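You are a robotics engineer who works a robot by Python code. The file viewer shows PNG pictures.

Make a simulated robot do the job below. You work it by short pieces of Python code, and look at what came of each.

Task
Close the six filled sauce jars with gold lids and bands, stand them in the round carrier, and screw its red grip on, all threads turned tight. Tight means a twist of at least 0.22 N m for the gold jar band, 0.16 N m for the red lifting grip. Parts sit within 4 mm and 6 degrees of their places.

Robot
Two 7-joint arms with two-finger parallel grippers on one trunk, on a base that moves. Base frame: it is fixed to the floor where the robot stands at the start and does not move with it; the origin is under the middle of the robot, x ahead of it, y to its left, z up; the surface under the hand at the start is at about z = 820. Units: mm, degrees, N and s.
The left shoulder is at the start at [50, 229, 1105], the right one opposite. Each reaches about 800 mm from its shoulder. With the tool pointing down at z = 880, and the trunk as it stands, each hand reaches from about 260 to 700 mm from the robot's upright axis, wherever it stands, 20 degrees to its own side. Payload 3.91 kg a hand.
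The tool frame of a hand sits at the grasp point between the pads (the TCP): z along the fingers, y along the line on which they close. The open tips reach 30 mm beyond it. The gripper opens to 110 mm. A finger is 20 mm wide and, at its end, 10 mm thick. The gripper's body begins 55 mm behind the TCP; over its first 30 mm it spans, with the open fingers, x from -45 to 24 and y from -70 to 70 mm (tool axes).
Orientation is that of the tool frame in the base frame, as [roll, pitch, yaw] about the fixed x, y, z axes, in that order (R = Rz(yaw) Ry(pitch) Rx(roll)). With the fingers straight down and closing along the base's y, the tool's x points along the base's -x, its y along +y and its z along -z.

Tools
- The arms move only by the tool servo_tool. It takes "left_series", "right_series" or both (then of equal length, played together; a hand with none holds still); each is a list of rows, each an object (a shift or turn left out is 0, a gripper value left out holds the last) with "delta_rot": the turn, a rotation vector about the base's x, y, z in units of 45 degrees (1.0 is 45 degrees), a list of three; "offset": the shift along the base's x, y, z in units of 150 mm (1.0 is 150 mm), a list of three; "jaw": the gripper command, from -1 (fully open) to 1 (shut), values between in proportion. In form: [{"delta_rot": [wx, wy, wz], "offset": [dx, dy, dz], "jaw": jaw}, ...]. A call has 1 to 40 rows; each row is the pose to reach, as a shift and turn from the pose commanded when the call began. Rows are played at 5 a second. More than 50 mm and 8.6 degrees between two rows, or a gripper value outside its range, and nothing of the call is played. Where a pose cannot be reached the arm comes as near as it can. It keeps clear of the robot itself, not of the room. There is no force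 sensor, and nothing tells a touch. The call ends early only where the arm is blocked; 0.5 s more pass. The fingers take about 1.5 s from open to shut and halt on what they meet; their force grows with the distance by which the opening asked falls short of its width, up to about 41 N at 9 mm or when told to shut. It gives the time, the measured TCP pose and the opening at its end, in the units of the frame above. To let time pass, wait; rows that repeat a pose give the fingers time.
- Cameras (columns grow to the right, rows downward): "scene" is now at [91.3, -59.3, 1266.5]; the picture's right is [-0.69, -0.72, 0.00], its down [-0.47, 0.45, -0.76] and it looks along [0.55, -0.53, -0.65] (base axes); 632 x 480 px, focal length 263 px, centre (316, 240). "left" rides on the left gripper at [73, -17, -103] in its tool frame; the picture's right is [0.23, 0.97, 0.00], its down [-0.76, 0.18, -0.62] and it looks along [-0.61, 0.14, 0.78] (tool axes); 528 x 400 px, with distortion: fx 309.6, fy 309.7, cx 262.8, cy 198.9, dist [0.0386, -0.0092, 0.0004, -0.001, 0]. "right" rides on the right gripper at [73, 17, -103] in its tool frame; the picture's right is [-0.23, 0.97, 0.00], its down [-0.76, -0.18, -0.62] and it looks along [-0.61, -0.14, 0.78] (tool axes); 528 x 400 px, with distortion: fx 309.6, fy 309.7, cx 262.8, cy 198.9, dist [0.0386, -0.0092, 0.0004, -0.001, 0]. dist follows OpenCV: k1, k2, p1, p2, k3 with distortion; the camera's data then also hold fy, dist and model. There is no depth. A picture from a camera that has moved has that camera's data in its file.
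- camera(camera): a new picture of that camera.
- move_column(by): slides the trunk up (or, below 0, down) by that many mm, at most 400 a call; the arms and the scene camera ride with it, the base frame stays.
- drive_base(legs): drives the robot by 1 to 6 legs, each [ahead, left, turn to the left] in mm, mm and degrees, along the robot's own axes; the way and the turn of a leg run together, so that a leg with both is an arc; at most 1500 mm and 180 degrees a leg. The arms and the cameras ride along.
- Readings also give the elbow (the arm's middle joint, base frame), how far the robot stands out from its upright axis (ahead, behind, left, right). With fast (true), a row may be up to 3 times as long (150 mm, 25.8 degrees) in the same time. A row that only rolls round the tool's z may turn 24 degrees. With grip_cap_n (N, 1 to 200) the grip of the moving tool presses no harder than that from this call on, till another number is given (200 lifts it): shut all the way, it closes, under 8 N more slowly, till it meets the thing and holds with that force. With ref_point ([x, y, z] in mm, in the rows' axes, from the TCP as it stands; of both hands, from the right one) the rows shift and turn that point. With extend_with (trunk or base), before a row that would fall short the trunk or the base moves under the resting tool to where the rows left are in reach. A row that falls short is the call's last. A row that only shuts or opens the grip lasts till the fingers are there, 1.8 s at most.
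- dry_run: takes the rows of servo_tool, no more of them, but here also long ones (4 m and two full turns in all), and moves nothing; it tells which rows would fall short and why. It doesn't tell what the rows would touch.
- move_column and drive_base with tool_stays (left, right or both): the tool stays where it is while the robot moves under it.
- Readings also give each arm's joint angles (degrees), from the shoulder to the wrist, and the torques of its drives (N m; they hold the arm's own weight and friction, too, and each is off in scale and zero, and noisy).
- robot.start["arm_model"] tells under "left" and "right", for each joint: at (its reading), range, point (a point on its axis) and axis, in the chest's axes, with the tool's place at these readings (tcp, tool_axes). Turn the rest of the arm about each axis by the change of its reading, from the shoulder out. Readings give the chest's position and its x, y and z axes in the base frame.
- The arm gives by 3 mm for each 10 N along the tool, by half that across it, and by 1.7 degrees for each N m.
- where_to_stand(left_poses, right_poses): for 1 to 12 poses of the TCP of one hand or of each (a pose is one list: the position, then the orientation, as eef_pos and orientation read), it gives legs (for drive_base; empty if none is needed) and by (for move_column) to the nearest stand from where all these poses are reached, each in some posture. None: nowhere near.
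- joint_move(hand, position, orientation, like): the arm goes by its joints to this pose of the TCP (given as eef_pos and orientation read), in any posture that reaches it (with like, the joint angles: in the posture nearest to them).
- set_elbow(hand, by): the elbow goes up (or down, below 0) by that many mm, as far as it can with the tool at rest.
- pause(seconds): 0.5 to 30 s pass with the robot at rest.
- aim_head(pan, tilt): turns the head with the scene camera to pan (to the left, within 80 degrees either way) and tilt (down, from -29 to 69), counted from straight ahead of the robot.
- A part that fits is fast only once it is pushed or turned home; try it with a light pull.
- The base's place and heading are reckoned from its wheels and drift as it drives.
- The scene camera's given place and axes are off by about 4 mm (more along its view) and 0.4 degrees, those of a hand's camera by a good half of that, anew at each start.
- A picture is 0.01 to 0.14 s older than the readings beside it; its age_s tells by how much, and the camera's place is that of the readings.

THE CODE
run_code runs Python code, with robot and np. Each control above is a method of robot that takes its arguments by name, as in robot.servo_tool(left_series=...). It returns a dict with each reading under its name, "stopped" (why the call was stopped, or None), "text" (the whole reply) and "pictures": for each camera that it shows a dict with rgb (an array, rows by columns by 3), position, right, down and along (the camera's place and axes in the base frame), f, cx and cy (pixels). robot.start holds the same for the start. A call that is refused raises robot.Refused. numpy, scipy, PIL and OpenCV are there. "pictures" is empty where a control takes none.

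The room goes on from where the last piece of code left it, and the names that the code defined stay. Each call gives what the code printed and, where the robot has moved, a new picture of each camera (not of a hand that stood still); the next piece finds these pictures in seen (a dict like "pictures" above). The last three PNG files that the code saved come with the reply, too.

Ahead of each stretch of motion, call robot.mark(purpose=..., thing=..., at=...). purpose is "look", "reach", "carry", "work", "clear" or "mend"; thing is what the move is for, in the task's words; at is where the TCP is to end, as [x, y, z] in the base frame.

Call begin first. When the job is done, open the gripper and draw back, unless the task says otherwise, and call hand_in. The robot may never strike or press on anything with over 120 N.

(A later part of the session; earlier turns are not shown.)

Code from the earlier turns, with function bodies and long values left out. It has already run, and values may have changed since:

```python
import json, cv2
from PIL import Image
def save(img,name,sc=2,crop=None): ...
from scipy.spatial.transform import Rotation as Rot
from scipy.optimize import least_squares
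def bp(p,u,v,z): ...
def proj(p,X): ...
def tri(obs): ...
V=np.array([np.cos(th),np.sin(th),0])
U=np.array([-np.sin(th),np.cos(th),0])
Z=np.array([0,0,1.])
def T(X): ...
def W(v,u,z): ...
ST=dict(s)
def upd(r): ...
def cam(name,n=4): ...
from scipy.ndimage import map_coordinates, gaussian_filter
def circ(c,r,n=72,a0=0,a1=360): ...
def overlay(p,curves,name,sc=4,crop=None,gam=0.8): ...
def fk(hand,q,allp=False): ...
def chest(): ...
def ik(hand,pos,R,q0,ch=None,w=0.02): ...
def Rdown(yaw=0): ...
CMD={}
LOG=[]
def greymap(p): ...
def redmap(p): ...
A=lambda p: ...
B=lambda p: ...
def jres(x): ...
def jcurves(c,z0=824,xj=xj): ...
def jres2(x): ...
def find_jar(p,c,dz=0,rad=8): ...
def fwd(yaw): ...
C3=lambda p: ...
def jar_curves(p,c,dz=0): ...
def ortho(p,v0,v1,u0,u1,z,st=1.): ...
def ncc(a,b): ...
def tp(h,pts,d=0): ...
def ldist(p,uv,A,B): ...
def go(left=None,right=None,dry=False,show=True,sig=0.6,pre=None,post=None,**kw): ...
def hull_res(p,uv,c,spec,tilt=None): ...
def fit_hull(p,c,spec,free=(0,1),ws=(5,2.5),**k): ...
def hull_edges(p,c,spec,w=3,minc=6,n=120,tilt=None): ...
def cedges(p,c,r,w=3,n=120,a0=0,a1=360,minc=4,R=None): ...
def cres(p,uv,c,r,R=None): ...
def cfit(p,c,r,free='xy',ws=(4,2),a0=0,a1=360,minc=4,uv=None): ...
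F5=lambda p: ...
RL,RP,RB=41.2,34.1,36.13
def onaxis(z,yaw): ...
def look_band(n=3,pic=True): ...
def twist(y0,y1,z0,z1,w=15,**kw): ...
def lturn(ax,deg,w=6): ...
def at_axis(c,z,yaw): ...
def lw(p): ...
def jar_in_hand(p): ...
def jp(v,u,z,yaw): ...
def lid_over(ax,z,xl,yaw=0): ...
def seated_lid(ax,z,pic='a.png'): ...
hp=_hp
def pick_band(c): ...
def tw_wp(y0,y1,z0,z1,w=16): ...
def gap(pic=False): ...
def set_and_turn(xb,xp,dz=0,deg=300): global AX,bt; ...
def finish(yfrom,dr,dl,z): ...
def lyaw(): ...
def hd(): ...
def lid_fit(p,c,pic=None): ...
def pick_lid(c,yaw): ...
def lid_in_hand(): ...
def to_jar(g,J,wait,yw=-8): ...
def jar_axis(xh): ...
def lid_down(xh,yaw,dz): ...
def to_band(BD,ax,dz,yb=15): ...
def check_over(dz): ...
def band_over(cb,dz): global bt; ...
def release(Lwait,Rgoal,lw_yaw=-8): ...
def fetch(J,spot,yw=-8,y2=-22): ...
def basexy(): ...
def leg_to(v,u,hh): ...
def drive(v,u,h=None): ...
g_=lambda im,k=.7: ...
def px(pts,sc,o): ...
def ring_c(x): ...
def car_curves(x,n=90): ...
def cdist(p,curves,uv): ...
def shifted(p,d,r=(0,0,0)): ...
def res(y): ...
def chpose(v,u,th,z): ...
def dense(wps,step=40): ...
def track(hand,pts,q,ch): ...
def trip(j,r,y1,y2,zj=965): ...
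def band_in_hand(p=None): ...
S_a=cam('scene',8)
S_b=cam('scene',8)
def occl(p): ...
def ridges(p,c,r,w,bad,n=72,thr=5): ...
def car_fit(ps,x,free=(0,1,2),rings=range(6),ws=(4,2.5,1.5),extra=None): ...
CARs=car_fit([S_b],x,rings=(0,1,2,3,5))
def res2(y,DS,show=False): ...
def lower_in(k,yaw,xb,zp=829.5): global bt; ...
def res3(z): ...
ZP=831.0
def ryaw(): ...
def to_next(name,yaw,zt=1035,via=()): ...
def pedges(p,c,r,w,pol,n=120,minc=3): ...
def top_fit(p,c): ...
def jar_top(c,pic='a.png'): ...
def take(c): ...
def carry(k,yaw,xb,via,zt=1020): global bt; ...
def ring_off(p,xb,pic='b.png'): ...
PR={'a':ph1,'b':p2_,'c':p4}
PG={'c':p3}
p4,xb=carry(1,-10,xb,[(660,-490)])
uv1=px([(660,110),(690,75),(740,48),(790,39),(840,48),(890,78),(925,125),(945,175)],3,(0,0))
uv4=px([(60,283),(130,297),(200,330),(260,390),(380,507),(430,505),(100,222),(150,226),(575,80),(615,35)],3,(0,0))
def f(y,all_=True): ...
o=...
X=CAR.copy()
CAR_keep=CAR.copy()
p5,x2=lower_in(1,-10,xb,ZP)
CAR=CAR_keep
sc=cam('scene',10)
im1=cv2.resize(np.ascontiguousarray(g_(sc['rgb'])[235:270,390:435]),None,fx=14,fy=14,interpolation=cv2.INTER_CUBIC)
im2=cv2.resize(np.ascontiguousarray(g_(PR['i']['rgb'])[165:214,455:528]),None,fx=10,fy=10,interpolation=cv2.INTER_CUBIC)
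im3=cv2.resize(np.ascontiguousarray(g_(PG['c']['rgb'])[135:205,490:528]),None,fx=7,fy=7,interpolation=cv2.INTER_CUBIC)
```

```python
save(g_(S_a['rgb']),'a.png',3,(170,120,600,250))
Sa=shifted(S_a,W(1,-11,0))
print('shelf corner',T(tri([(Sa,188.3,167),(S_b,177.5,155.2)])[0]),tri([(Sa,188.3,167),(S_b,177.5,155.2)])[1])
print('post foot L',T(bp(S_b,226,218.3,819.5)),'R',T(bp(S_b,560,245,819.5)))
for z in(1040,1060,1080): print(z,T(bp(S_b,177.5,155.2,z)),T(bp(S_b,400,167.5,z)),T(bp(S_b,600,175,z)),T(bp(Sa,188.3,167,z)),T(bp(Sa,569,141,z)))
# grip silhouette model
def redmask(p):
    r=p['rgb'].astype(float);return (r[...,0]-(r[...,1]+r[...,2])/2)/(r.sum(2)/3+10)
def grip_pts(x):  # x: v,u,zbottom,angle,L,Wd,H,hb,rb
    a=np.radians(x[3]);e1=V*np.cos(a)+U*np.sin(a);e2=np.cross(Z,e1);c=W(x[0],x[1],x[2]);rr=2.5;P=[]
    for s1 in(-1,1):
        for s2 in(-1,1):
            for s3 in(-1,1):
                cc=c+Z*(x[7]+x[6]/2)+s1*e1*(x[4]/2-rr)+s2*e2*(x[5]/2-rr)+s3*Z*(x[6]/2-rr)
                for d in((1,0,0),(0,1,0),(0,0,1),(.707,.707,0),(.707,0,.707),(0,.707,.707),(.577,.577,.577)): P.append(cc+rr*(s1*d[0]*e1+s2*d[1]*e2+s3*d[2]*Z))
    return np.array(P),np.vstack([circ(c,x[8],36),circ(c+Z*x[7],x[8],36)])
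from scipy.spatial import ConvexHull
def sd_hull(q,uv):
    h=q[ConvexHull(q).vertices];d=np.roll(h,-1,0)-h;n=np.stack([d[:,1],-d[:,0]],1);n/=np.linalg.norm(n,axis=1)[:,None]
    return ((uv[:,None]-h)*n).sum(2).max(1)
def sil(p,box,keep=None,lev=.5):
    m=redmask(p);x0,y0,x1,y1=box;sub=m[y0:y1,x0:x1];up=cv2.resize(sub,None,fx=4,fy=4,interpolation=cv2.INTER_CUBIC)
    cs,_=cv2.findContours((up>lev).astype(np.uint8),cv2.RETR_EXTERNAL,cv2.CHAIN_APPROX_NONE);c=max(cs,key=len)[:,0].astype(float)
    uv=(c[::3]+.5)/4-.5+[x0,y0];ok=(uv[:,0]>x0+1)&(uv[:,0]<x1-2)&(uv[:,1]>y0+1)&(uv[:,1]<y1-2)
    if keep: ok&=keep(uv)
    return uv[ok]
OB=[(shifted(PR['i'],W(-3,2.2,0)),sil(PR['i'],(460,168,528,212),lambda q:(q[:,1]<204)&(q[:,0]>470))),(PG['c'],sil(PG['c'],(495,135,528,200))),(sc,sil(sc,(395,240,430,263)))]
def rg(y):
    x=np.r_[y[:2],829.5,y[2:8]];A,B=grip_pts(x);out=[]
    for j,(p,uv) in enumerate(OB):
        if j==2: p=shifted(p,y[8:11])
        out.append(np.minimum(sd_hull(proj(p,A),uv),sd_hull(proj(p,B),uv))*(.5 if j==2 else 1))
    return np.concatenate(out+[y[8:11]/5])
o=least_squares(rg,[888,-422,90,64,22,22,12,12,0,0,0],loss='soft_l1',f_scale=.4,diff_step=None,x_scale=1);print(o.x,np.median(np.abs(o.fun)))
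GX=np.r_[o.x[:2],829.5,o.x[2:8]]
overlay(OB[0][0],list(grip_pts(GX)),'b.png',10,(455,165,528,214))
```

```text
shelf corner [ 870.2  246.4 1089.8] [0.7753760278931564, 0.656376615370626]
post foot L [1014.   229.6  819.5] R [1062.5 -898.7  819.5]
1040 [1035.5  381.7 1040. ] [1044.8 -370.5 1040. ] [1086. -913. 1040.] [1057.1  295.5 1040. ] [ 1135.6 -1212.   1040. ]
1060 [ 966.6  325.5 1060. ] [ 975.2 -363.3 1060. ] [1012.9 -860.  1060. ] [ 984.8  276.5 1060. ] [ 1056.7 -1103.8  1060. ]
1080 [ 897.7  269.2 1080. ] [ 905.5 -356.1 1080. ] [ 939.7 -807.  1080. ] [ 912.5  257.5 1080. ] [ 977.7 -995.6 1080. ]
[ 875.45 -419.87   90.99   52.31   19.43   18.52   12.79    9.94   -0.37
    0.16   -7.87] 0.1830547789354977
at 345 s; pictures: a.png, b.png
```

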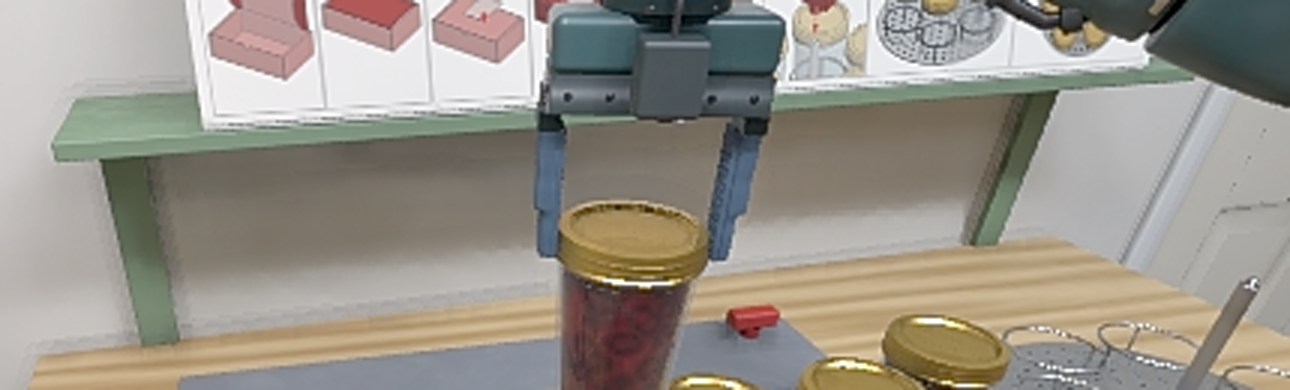

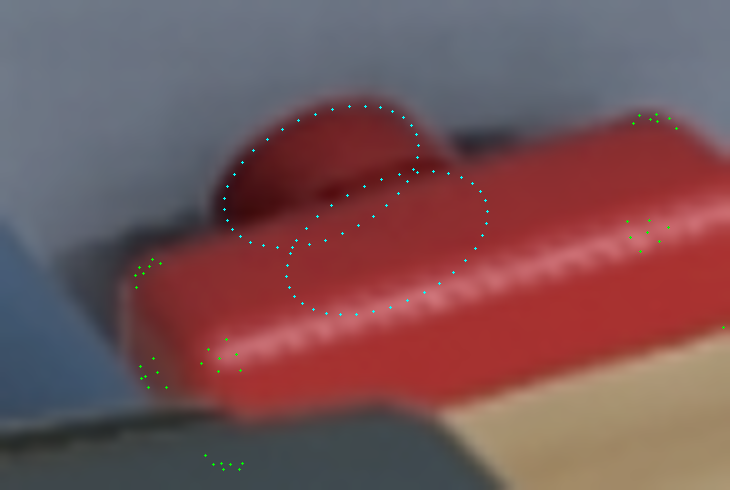

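```python
def Rtilt(yaw,t): return Rot.from_euler('z',yaw,degrees=True).as_matrix()@Rot.from_rotvec(U*np.radians(-t)).as_matrix()@Rdown(0)
Rg=Rtilt(1,25);bar=W(877,-420,851.5);gp_=bar-20*Rg[:,2];look=gp_+W(-14,0,58)
p0=CMD['right'][0]
wr=[dict(p=p0+Z*22,v=15,op=95),dict(p=p0+Z*42+W(2,4,0),v=24,op=95),dict(p=W(745,-510,1003),R=Rtilt(-4,15),v=40,op=82),dict(p=look+W(-35,-10,30),R=Rg,v=38),dict(p=look,v=22)]
go(right=wr,dry=True)
q=np.array(ST['right_joint angles'])
for w_ in wr[2:]+[dict(p=gp_)]:
    q,e=ik('right',w_['p'],w_.get('R',Rg),q);cp,cR=chest();print(q.round(),round(e,1),[T(cp+cR@a).round() for a in fk('right',q,True)[2][3:]])
robot.mark(purpose='reach',thing='red lifting grip',at=gp_.tolist())
go(right=wr,pre={'right':95})
pg1=hp('right',6);sc1=cam('scene',6)
overlay(pg1,list(grip_pts(GX)),'a.png',6,(170,0,370,150))
```

```text
13 every row is in reach
[  92.   68.  -78.   89. -101.   94. -132.] 0.0 [array([ 480., -702., 1114.]), array([ 559., -649., 1137.]), array([ 696., -506., 1186.]), array([ 710., -508., 1133.])]
[  88.   53.  -81.   77. -111.   79. -133.] 0.0 [array([ 522., -637., 1098.]), array([ 602., -580., 1108.]), array([ 739., -432., 1130.]), array([ 762., -431., 1080.])]
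[  85.   47.  -82.   64. -111.   74. -138.] 0.0 [array([ 535., -604., 1088.]), array([ 621., -555., 1090.]), array([ 774., -422., 1100.]), array([ 798., -421., 1050.])]
[  80.   43.  -83.   57. -112.   66. -140.] 0.0 [array([ 538., -587., 1064.]), array([ 626., -545., 1056.]), array([ 788., -422., 1042.]), array([ 812., -421.,  992.])]
rows 13 t 348.6 stopped None
right [ 852.8 -419.6  926.9] err [-1.8  0.5 -0.7] rot [-0.1  0.   0.1] open 81.5 q [87.5, 46.6, -85.9, 64.3, -109.4, 72.5, -137.1] elbow [ 531.9 -605.2 1090.8] tq [14.89, 0.42, 5.37, 0.34, -0.52, -0.38, 0.23]
at 349 s; pictures: scene, right, left, a.png
```

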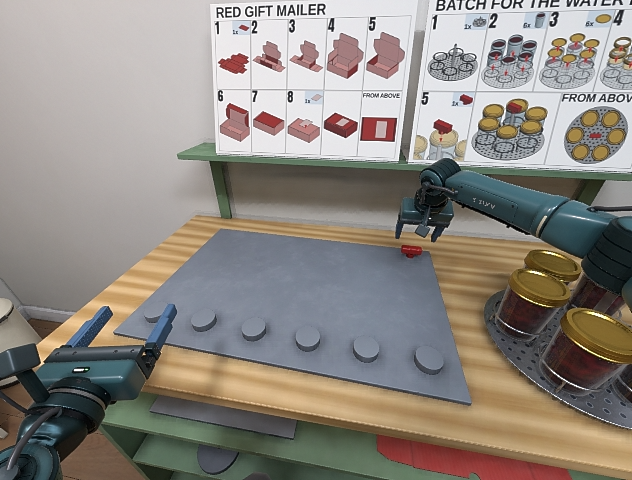

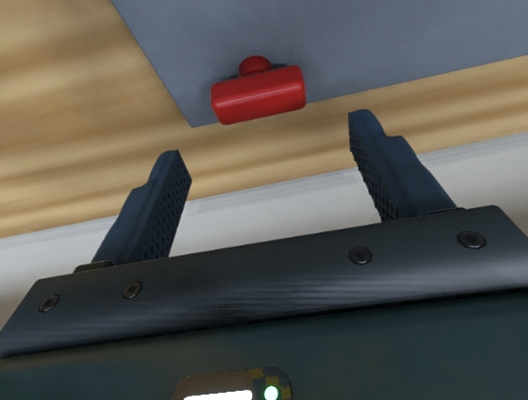

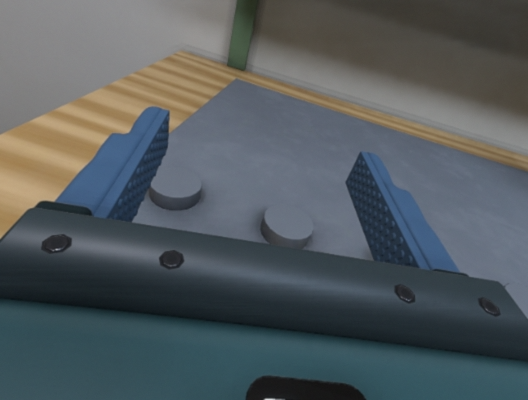

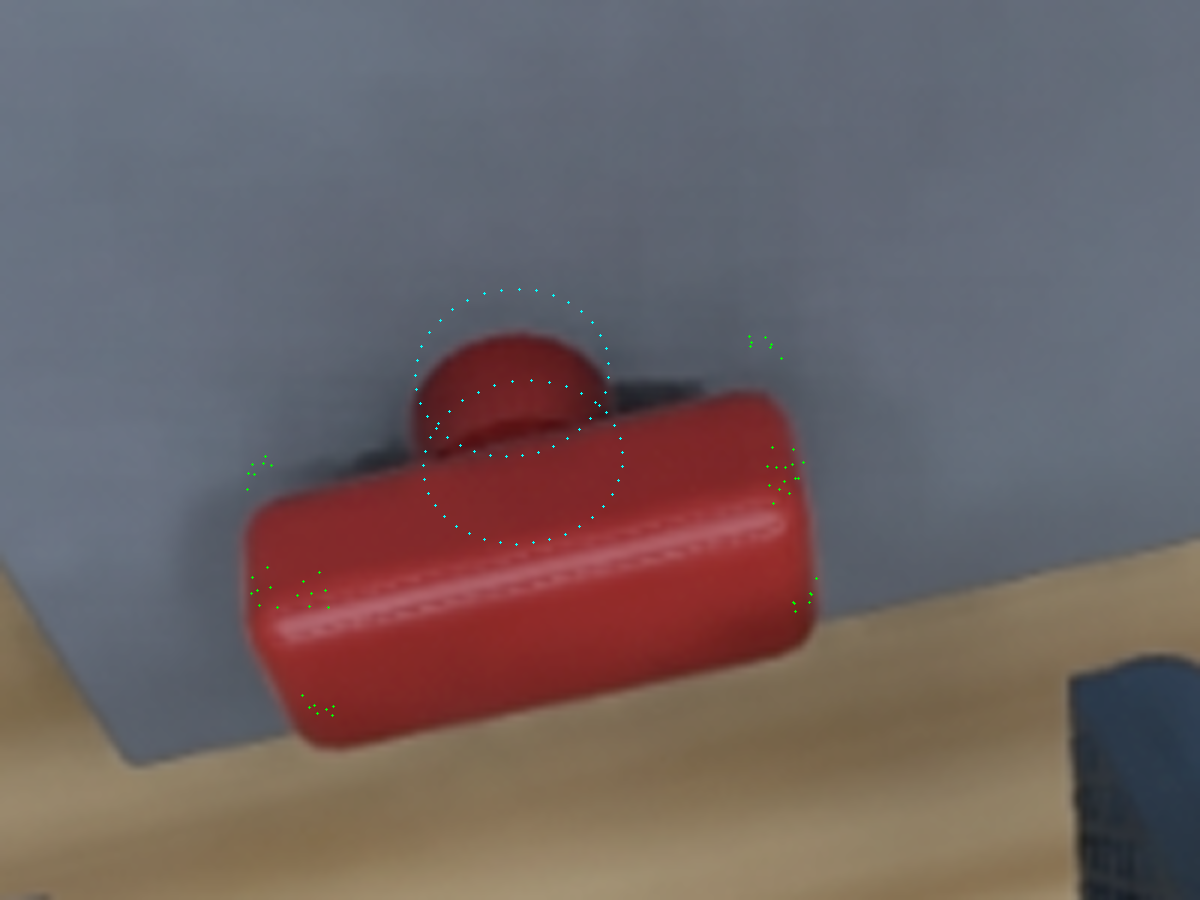

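```python
SPH=np.array([(np.cos(a)*np.cos(b),np.sin(a)*np.cos(b),np.sin(b)) for a in np.radians([0,22.5,45,67.5,90]) for b in np.radians([0,22.5,45,67.5])]+[(0,0,1)])
def gmodel(c,R,s):  # c: centre of the boss's bottom; R: columns along bar, across, up; s: L,W,H,hb,rb,rr
    L,Wd,H,hb,rb,rr=s;P=[]
    for sg in ((a,b,d) for a in(-1,1) for b in(-1,1) for d in(-1,1)):
        P.append(np.array(sg)*(np.array([L/2-rr,Wd/2-rr,H/2-rr])+rr*SPH)+[0,0,hb+H/2])
    B=np.vstack([circ([0,0,0],rb,48),circ([0,0,hb+1],rb,48)])
    return c+np.vstack(P)@R.T,c+B@R.T
def Rbar(a): a=np.radians(a);e1=V*np.cos(a)+U*np.sin(a);return np.stack([e1,np.cross(Z,e1),Z],1)
def gsd(p,AB,uv): return np.minimum(sd_hull(proj(p,AB[0]),uv),sd_hull(proj(p,AB[1]),uv))
def sil2(p,box,keep=None):
    uv=sil(p,box,keep,lev=.45);r=p['rgb'].astype(float);m=r[...,0]-r[...,1];ms=gaussian_filter(m,1.2);gy,gx=np.gradient(ms);out=[];ts=np.arange(-2,2.01,.2)
    for a in uv:
        n=np.array([map_coordinates(gx,a[::-1,None],order=1)[0],map_coordinates(gy,a[::-1,None],order=1)[0]]);n/=np.linalg.norm(n)+1e-9
        g=np.gradient(gaussian_filter(map_coordinates(m,(a+ts[:,None]*n).T[::-1],order=3,prefilter=False),1.5));i=g.argmax()
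        if 0<i<len(ts)-1: out.append(a+(ts[i]+.2*(g[i-1]-g[i+1])/(2*(g[i-1]-2*g[i]+g[i+1])))*n)
    return np.array(out)
OB=[(pg1,sil2(pg1,(200,45,320,135)),.3,1),(shifted(PR['i'],W(-3,2.2,0)),sil2(PR['i'],(460,168,528,212),lambda q:(q[:,1]<204)&(q[:,0]>470)),2.5,.5),(PG['c'],sil2(PG['c'],(495,135,528,200)),2.5,.5),(sc1,sil2(sc1,(395,240,430,263)),6,.3)]
def rg(y):
    AB=gmodel(W(y[0],y[1],y[2]),Rbar(y[3]),y[4:10]);out=[[(y[2]-830.3)/.5*2]]
    for j,(p,uv,sg,w) in enumerate(OB):
        d=y[10+3*j:13+3*j];out+=[gsd(shifted(p,d),AB,uv)*w,d/sg*2]
    return np.concatenate(out)
o=least_squares(rg,np.r_[881,-420,830.3,91,53,20,20,12,10,3,np.zeros(12)],loss='soft_l1',f_scale=.3);print(o.x[:10],o.x[10:].round(1),np.median(np.abs(o.fun)))
GS=o.x[4:10].copy();GC=W(*o.x[:3]);GA=o.x[3]
AB=gmodel(GC,Rbar(GA),GS)
def hullpts(p,X): return X[ConvexHull(proj(p,X)).vertices]
overlay(pg1,[hullpts(pg1,AB[0]),AB[1]],'a.png',9,(195,40,325,140))
```

```text
[ 880.18 -421.03  830.31   90.22   54.83   21.1    18.87   12.61   10.46
    4.76] [-0.   0.  -0.   3.1 -3.1  1.9  1.8 -0.1  3.4 -0.6  0.5 -2.9] 0.05030646566427155
at 349 s; pictures: a.png
```

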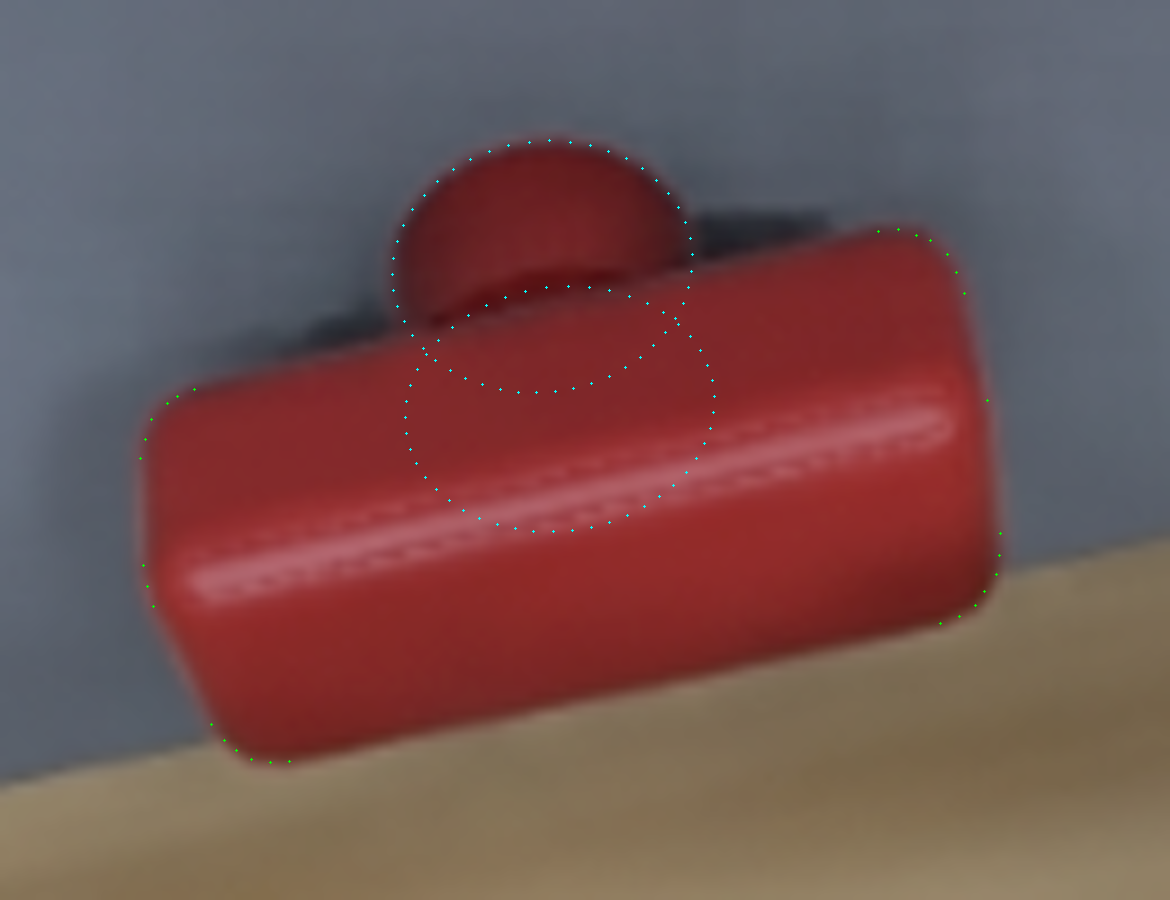

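```python
Rg=Rtilt(GA-90,25);bar=GC+Z*(GS[3]+GS[2]/2);gp_=bar-20*Rg[:,2]
wr=[dict(p=gp_+W(-4,0,22),R=Rg,v=20,op=72),dict(p=gp_,v=11)]
go(right=wr,dry=True)
go(right=wr,post={'right':0},grip_cap_n=25)
pg2=hp('right',6)
overlay(pg2,[hullpts(pg2,AB[0]),AB[1]],'a.png',6,(170,60,370,210))
```

```text
6 every row is in reach
rows 6 t 351.2 stopped None
right [ 869.8 -422.   869.3] err [-1.9 -1.  -1.2] rot [-0.2 -0.  -0. ] open 55.3 q [82.0, 42.7, -86.7, 55.9, -110.1, 65.5, -138.7] elbow [ 540.6 -586.5 1069.6] tq [15.49, 0.88, 4.94, 0.03, -0.38, -0.33, 0.17]
at 351 s; pictures: scene, right, left, a.png
```

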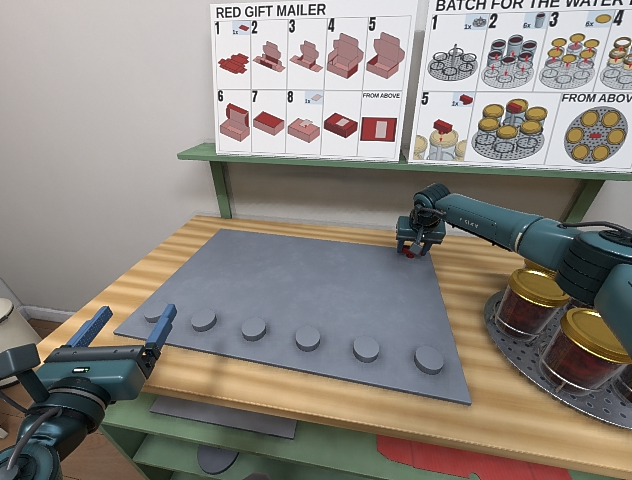

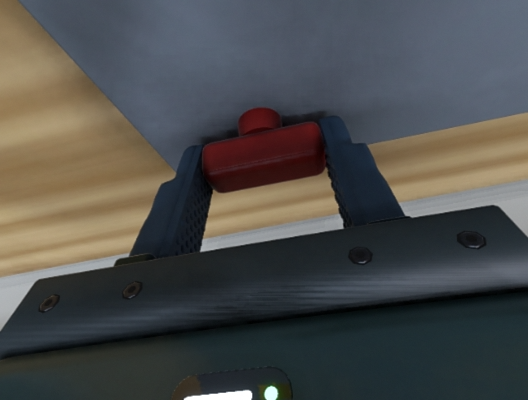

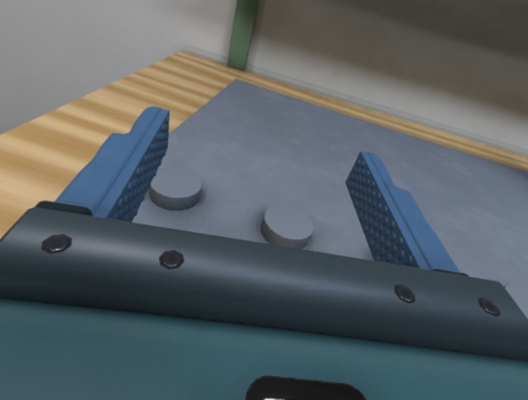

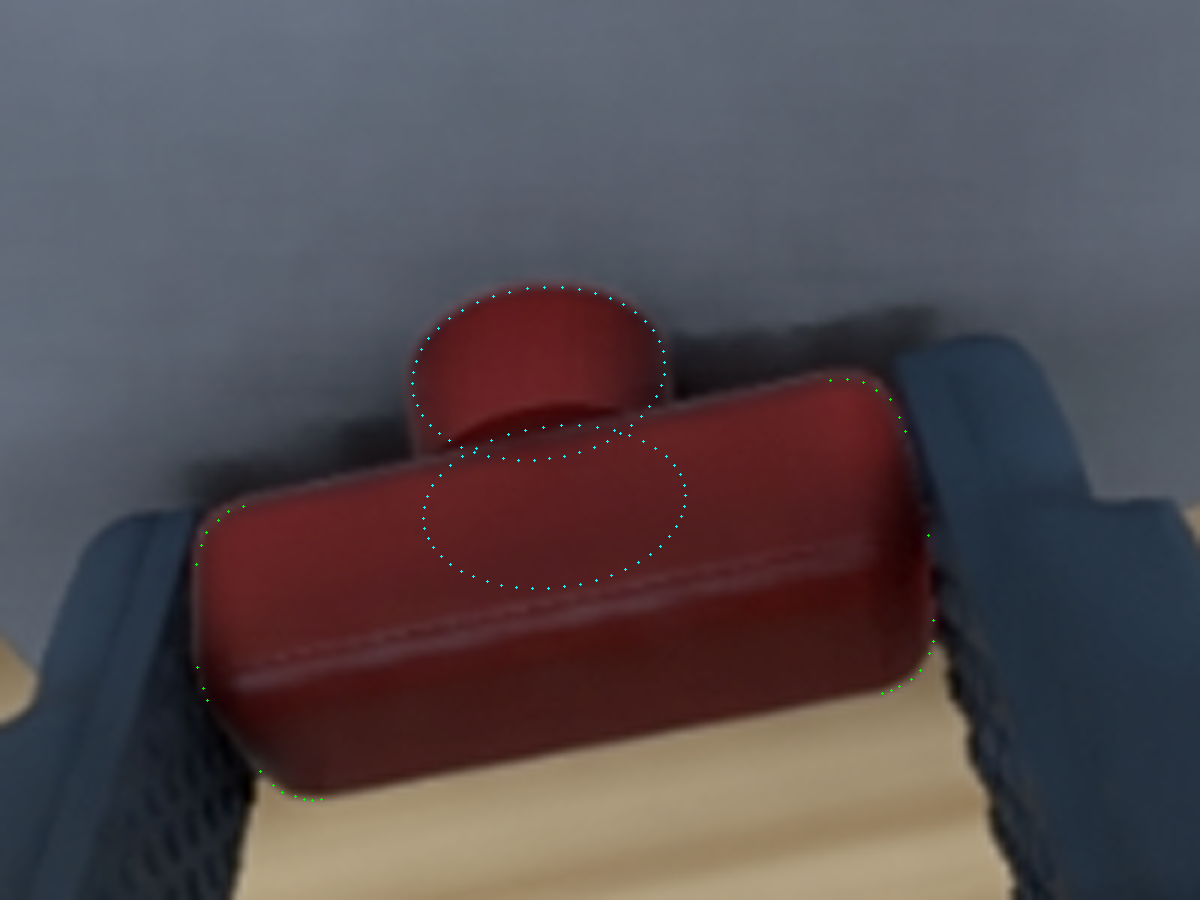

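```python
uv1=OB[0][1];uv2=sil2(pg2,(195,100,335,200))
keep=~(((uv2[:,0]<213)&(uv2[:,1]>146))|((uv2[:,0]>319)&(uv2[:,1]>128)&(uv2[:,1]<168)))
Rt=CMD['right'][1];pt=CMD['right'][0]
def rg(y,useL=1,usey=1,userel=1,usez=1):
    c=W(*y[:3]);AB=gmodel(c,Rbar(y[3]),y[4:10]);d=y[10:13];ct=Rt.T@(c-pt)
    A2=gmodel(c+Rt[:,1]*y[13],Rbar(y[14]),y[4:10])
    return np.r_[gsd(shifted(pg1,d),AB,uv1)-y[15],gsd(pg2,A2,uv2)-y[15],np.array([(y[2]-829.7)/1*usez,(y[4]-56)/.4*useL,(ct[1]+y[13])/.08*usey,y[13]/.5,(y[14]-y[3])/.5,y[15]/.15])*.25,d/.6*.25*userel]
y0=np.r_[T(GC),GA,GS,0,0,0,0,GA,0]
for a in((1,1,1,1),(0,0,1,0),(1,0,.01,0),(0,1,.01,0),(0,0,.01,1)):
    o=least_squares(rg,y0,args=a,loss='soft_l1',f_scale=.3);c=W(*o.x[:3]);print(a,o.x.round(2),'in tool',(Rt.T@(c-pt)+[0,o.x[13],0]).round(2),np.median(np.abs(o.fun)).round(3))
    if a==(1,1,1,1): GF=o.x.copy()
ims=[]
for k in 'acefij':
    p=PR[k];q=proj(p,W(CAR[0],CAR[1],979))[0];x0,y0_=int(q[0])-24,int(q[1])-24;x0=max(0,min(x0,480));print(k,x0,y0_)
    ims.append(cv2.resize(np.ascontiguousarray(g_(p['rgb'])[y0_:y0_+48,x0:x0+48]),None,fx=10,fy=10,interpolation=cv2.INTER_CUBIC))
Image.fromarray(np.vstack([np.hstack(ims[:3]),np.hstack(ims[3:])])).save('a.png')
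```

```text
(1, 1, 1, 1) [ 881.1  -421.1   829.21   90.23   55.1    21.65   18.28   13.06   10.53
    4.64    0.2    -0.08   -0.29    0.     90.33   -0.01] in tool [ 8.94 -0.07 41.36] 0.125
(0, 0, 1, 0) [ 881.76 -421.19  828.63   90.23   55.38   21.73   18.36   13.14   10.57
    4.65    0.1    -0.04    0.03    0.     90.33    0.02] in tool [ 8.58 -0.17 42.16] 0.124
(1, 0, 0.01, 0) [ 883.12 -421.37  827.45   90.23   56.     21.97   18.57   13.29   10.69
    4.7    -0.07    0.03    0.67    0.     90.33    0.01] in tool [ 7.86 -0.36 43.81] 0.124
(0, 1, 0.01, 0) [ 880.57 -421.03  829.67   90.23   54.83   21.52   18.18   13.01   10.47
    4.6     0.26   -0.11   -0.54    0.     90.33    0.01] in tool [ 9.22 -0.   40.72] 0.124
(0, 0, 0.01, 1) [ 880.54 -421.02  829.7    90.23   54.82   21.51   18.18   13.01   10.47
    4.6     0.27   -0.11   -0.55   -0.     90.33    0.01] in tool [ 9.24  0.   40.68] 0.124
a 44 149
c 463 34
e 74 171
f 24 244
i 64 160
j 9 225
at 351 s; pictures: a.png
```

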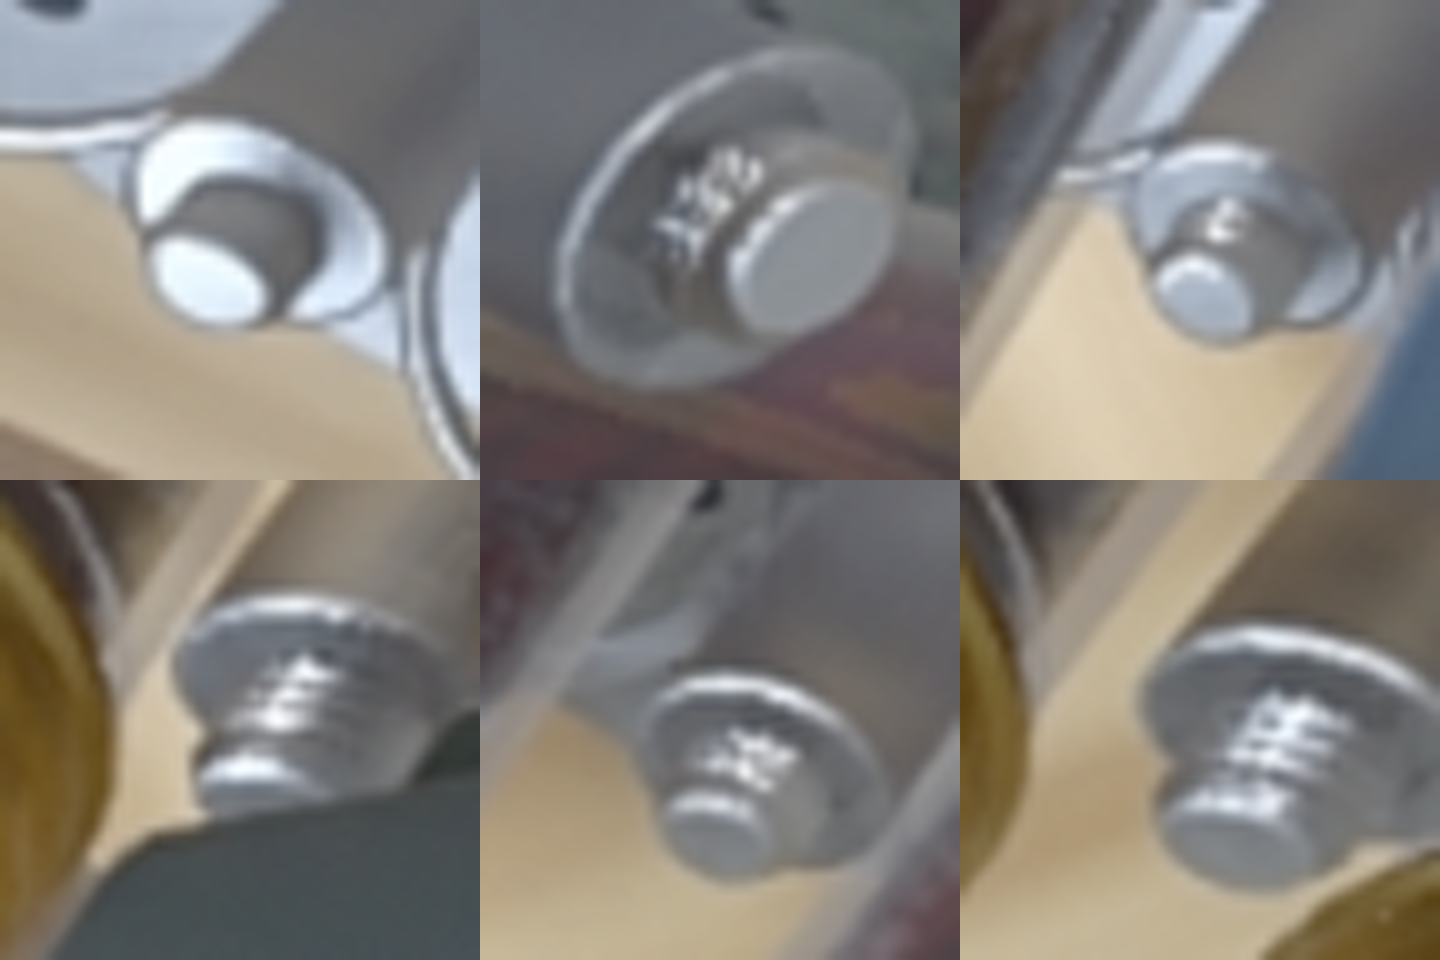

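```python
pk={'a':((44,149),(260,222),(208,283)),'c':((463,34),(255,217),(332,260)),'e':((74,171),(288,235),(243,302)),'i':((64,160),(283,292),(238,358))}
for ks in('ace','acei','ac','ce'):
    sh=tri([(PR[k],*px([pk[k][1]],10,pk[k][0])[0]) for k in ks]);st=tri([(PR[k],*px([pk[k][2]],10,pk[k][0])[0]) for k in ks]);print(ks,T(sh[0]),np.round(sh[1],1),T(st[0]),np.round(st[1],1))
# outline points of shoulder and stud top
OL={'a':([(135,170),(160,130),(215,118),(290,140),(350,190),(385,255),(372,300),(325,320)],[(152,258),(180,236),(235,252),(267,295),(245,325),(195,320),(162,293)]),
    'c':([(78,290),(95,205),(160,120),(240,62),(320,45),(390,68),(428,125),(100,350),(160,385),(240,378)],[(247,280),(275,220),(350,181),(402,195),(412,240),(365,305),(300,335),(262,322)]),
    'e':([(172,195),(200,155),(265,143),(340,170),(392,225),(403,280),(375,315)],[(194,290),(225,255),(275,270),(297,315),(262,346),(215,330)])}
for k in OL:
    p=PR[k];c0=bp(p,*px([pk[k][1]],10,pk[k][0])[0],975.5)
    a=cfit(p,c0,8,'xyr',ws=(1,),uv=px(OL[k][0],10,pk[k][0]));
    def f(y): return cres(p,px(OL[k][1],10,pk[k][0]),a[0][:3]+Z*y[0],y[1],np.eye(3))
    b=least_squares(f,[7,3.5]);print(k,T(a[0][:3]),'r',a[0][3].round(2),round(a[1],2),'stud h,r',b.x.round(2),np.abs(b.fun).mean().round(2))
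```

```text
ace [ 643.1 -708.4  977.3] [0.4 1.1 0.9] [ 643.  -708.6  983.4] [0.3 1.1 0.9]
acei [ 643.7 -708.4  978.2] [0.2 3.4 0.5 2.6] [ 643.7 -708.6  984.3] [0.1 3.7 0.3 2.8]
ac [ 642.8 -708.2  977.3] [0.4 0.6] [ 642.7 -708.4  983.3] [0.3 0.4]
ce [ 643.2 -708.4  977.1] [1.1 0.8] [ 643.1 -708.6  983.2] [1.1 0.8]
a [ 640.7 -708.1  975.5] r 6.83 0.11 stud h,r [5.75 3.  ] 0.12
c [ 643.8 -708.5  975.5] r 6.96 0.1 stud h,r [5.97 3.13] 0.07
e [ 642.2 -710.3  975.5] r 6.73 0.2 stud h,r [6.15 3.18] 0.25
at 351 s; pictures: none, as the robot has not moved
```

```python
gb=np.array([9.0,-0.05,41.2]);GS=GF[4:10].copy()*55/55.1
Rgt=Rt.T@Rbar(GF[14])   # grip axes in the tool frame
def gpose(c,yaw): R=Rtilt(yaw,25);return dict(p=np.array(c)-R@gb,R=R)
YG=-4;ROD=W(643.5,-709,977.2);p0=CMD['right'][0]
hov=gpose(ROD+Z*22,YG)
wr=[dict(p=p0+W(-4,0,20),v=14),dict(p=W(800,-460,985),v=36),dict(p=W(700,-610,1052),R=hov['R'],v=40),dict(p=hov['p']+W(12,20,8),v=36),dict(hov,v=16)]
go(right=wr,dry=True)
q=np.array(ST['right_joint angles'])
for w_ in wr+[gpose(ROD+Z*3,y) for y in(YG,-30,-60,-94)]:
    q,e=ik('right',w_['p'],w_.get('R',hov['R']),q);cp,cR=chest();print(q.round(),round(e,1),[T(cp+cR@a).round() for a in fk('right',q,True)[2][3:]])
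robot.mark(purpose='carry',thing='red lifting grip',at=gpose(ROD+Z*3,YG)['p'].tolist())
go(right=wr)
ph=hp('right',6);sc2=cam('scene',10)
def gnow(): p,R=CMD['right'];return gmodel(p+R@gb,R@Rgt,GS)
def rod_curves(c): return [circ(c,6.9,40),circ(c+Z*6,3.1,24)]
AB=gnow()
overlay(ph,[hullpts(ph,AB[0]),AB[1]]+rod_curves(ROD),'a.png',6,(170,30,370,210))
overlay(sc2,[hullpts(sc2,AB[0]),AB[1]]+rod_curves(ROD),'b.png',12,(572,235,632,325))
```

```text
16 every row is in reach
[  84.   43.  -87.   57. -111.   69. -134.] 0.0 [array([ 540., -586., 1079.]), array([ 628., -542., 1073.]), array([ 788., -415., 1063.]), array([ 811., -417., 1013.])]
[  93.   58.  -84.   83. -109.   83. -128.] 0.0 [array([ 508., -663., 1112.]), array([ 586., -605., 1127.]), array([ 720., -454., 1157.]), array([ 743., -456., 1107.])]
[ 100.   87.  -77.  103. -102.   93. -139.] 0.0 [array([ 397., -772., 1112.]), array([ 477., -729., 1149.]), array([ 620., -604., 1224.]), array([ 643., -606., 1174.])]
[ 101.  103.  -77.  108.  -98.   93. -149.] 0.0 [array([ 320., -804., 1097.]), array([ 406., -777., 1138.]), array([ 566., -683., 1220.]), array([ 589., -684., 1171.])]
[ 101.  107.  -77.  109.  -98.   91. -152.] 0.0 [array([ 300., -809., 1092.]), array([ 387., -787., 1132.]), array([ 554., -703., 1212.]), array([ 577., -704., 1163.])]
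[ 100.  108.  -80.  110.  -98.   88. -152.] 0.0 [array([ 293., -810., 1091.]), array([ 382., -788., 1125.]), array([ 554., -703., 1194.]), array([ 577., -704., 1144.])]
[  99.  103.  -80.  112. -107.   96. -121.] 0.0 [array([ 318., -805., 1097.]), array([ 405., -771., 1129.]), array([ 566., -664., 1194.]), array([ 586., -676., 1144.])]
[  98.   95.  -81.  108. -111.  109.  -90.] 0.0 [array([ 360., -791., 1104.]), array([ 444., -751., 1134.]), array([ 599., -631., 1194.]), array([ 610., -652., 1144.])]
[ -3. 115.  -3.  97. -87.  95. -56.] 0.0 [array([ 381., -750., 1231.]), array([ 474., -718., 1224.]), array([ 650., -620., 1194.]), array([ 648., -643., 1144.])]
rows 16 t 354.7 stopped None
right [ 633.4 -708.1 1039.7] err [-0.8  0.2 -0.6] rot [-0.1 -0.2  0.1] open 55.3 q [100.4, 107.3, -76.5, 109.5, -97.4, 91.0, -151.9] elbow [ 296.7 -810.6 1091.5] tq [2.31, -2.53, 5.78, -0.34, -0.33, -0.33, 0.25]
at 355 s; pictures: scene, right, a.png, b.png
```

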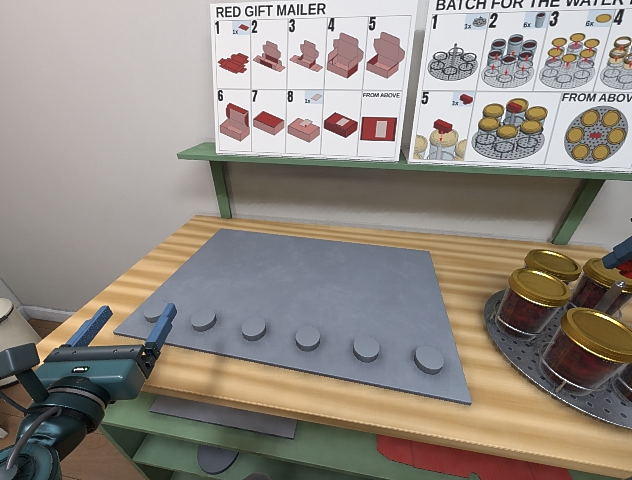

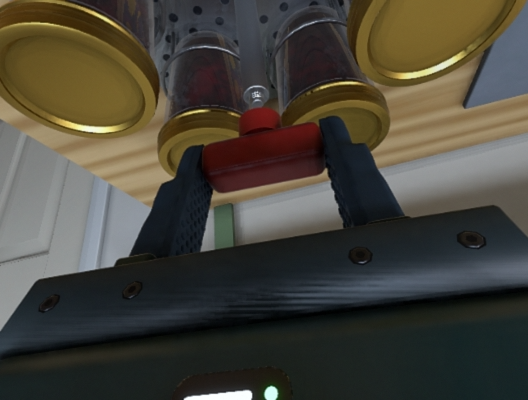

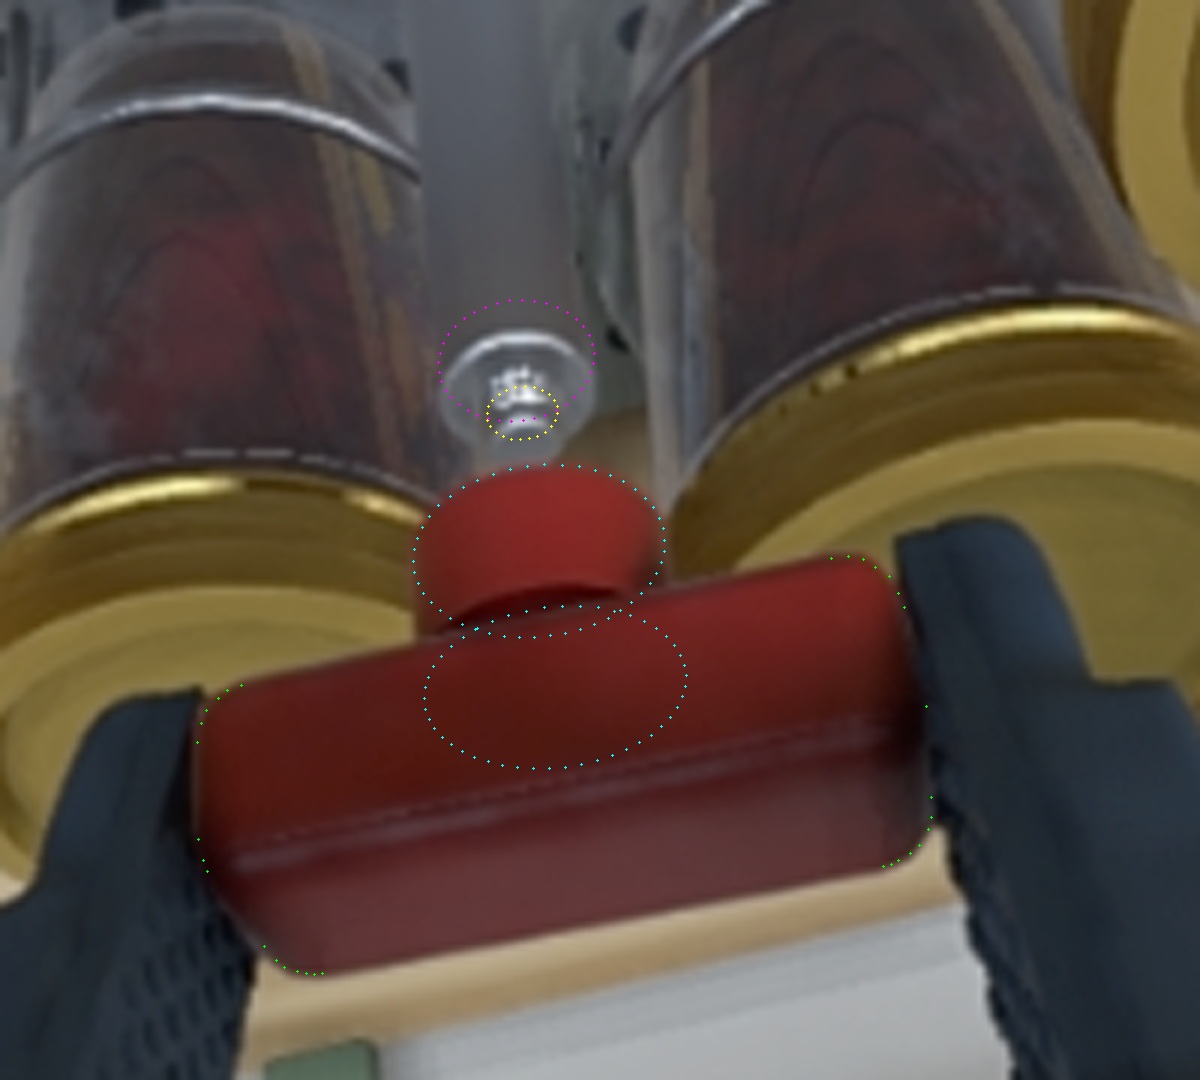

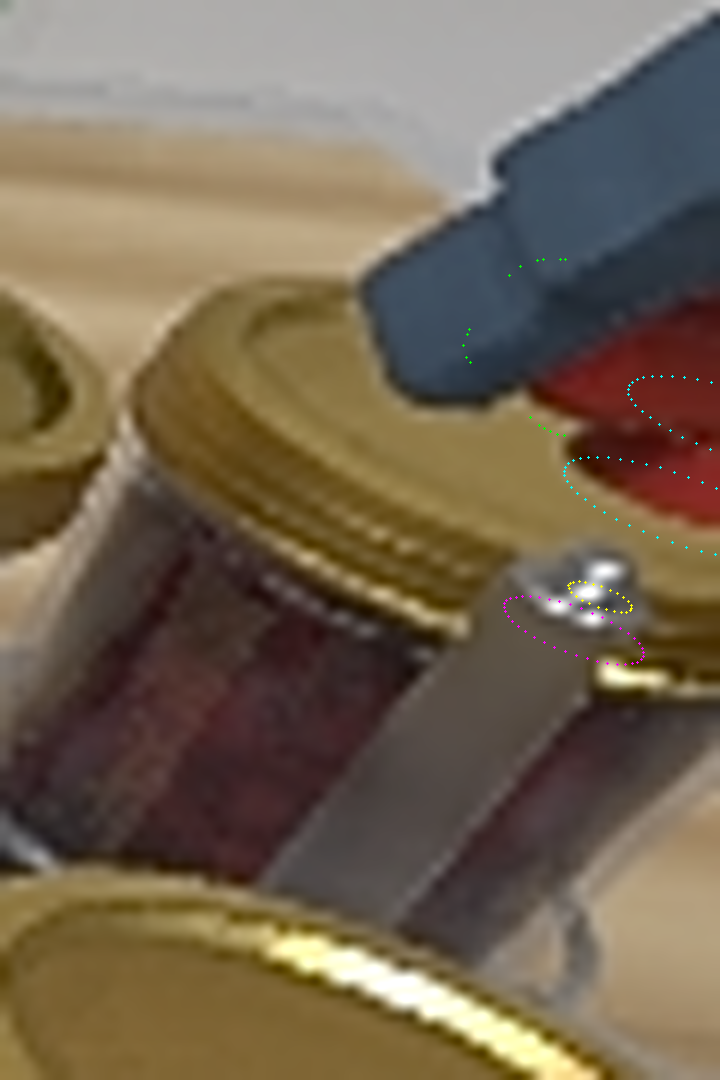

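```python
robot.mark(purpose='look',thing='red lifting grip',at=CMD['right'][0].tolist())
r=upd(robot.aim_head(pan=-30,tilt=30));LOG.append(r)
ph=hp('right',8);sc2=cam('scene',12)
JT={}
for k in(4,1):
    c=ring_c(CAR)[k]*[1,1,0]+W(3,0,953.5);a,b=top_fit(ph,c);x=cfit(ph,b,RB,'xyz',ws=(2,1.25));x3=cfit(ph,x[0][:3],RB,'xyzab',ws=(1.25,));JT[k]=x[0][:3];print(k,T(x[0][:3]),x[1],x[2],T(x3[0][:3]),x3[0][4:],x3[1])
print('mid',T((JT[1]+JT[4])/2),'sep',np.linalg.norm(JT[1]-JT[4]))
overlay(ph,[circ(JT[k],RB,90) for k in JT]+car_curves(CAR,50)[:6],'a.png',3,(0,0,528,200))
q=proj(ph,ROD)[0];save(g_(ph['rgb']),'b.png',16,(232,72,282,122))
q=proj(sc2,ROD)[0].astype(int);print(q);save(g_(sc2['rgb']),'c.png',12,(q[0]-35,q[1]-50,q[0]+45,q[1]+30))
```

```text
jar top [ 630.3 -812.5  953.5] [ 630.3 -812.4  953.5] 0.21 105 free z [ 630.6 -812.9  953. ] 0.15
4 [ 630.7 -813.   952.8] 0.1537137082563369 106 [ 630.  -812.2  953.9] [ 0.64 -0.17] 0.05893380373461099
jar top [ 658.  -610.2  953.5] [ 657.6 -610.   953.5] 0.11 72 free z [ 658.3 -609.6  952.8] 0.08
1 [ 658.4 -609.5  952.7] 0.104594285439358 72 [ 658.4 -609.6  952.9] [0.22 0.33] 0.09178749926151042
mid [ 644.6 -711.3  952.8] sep 205.35298116007982
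[483 254]
at 356 s; pictures: scene, left, a.png, b.png, c.png
```

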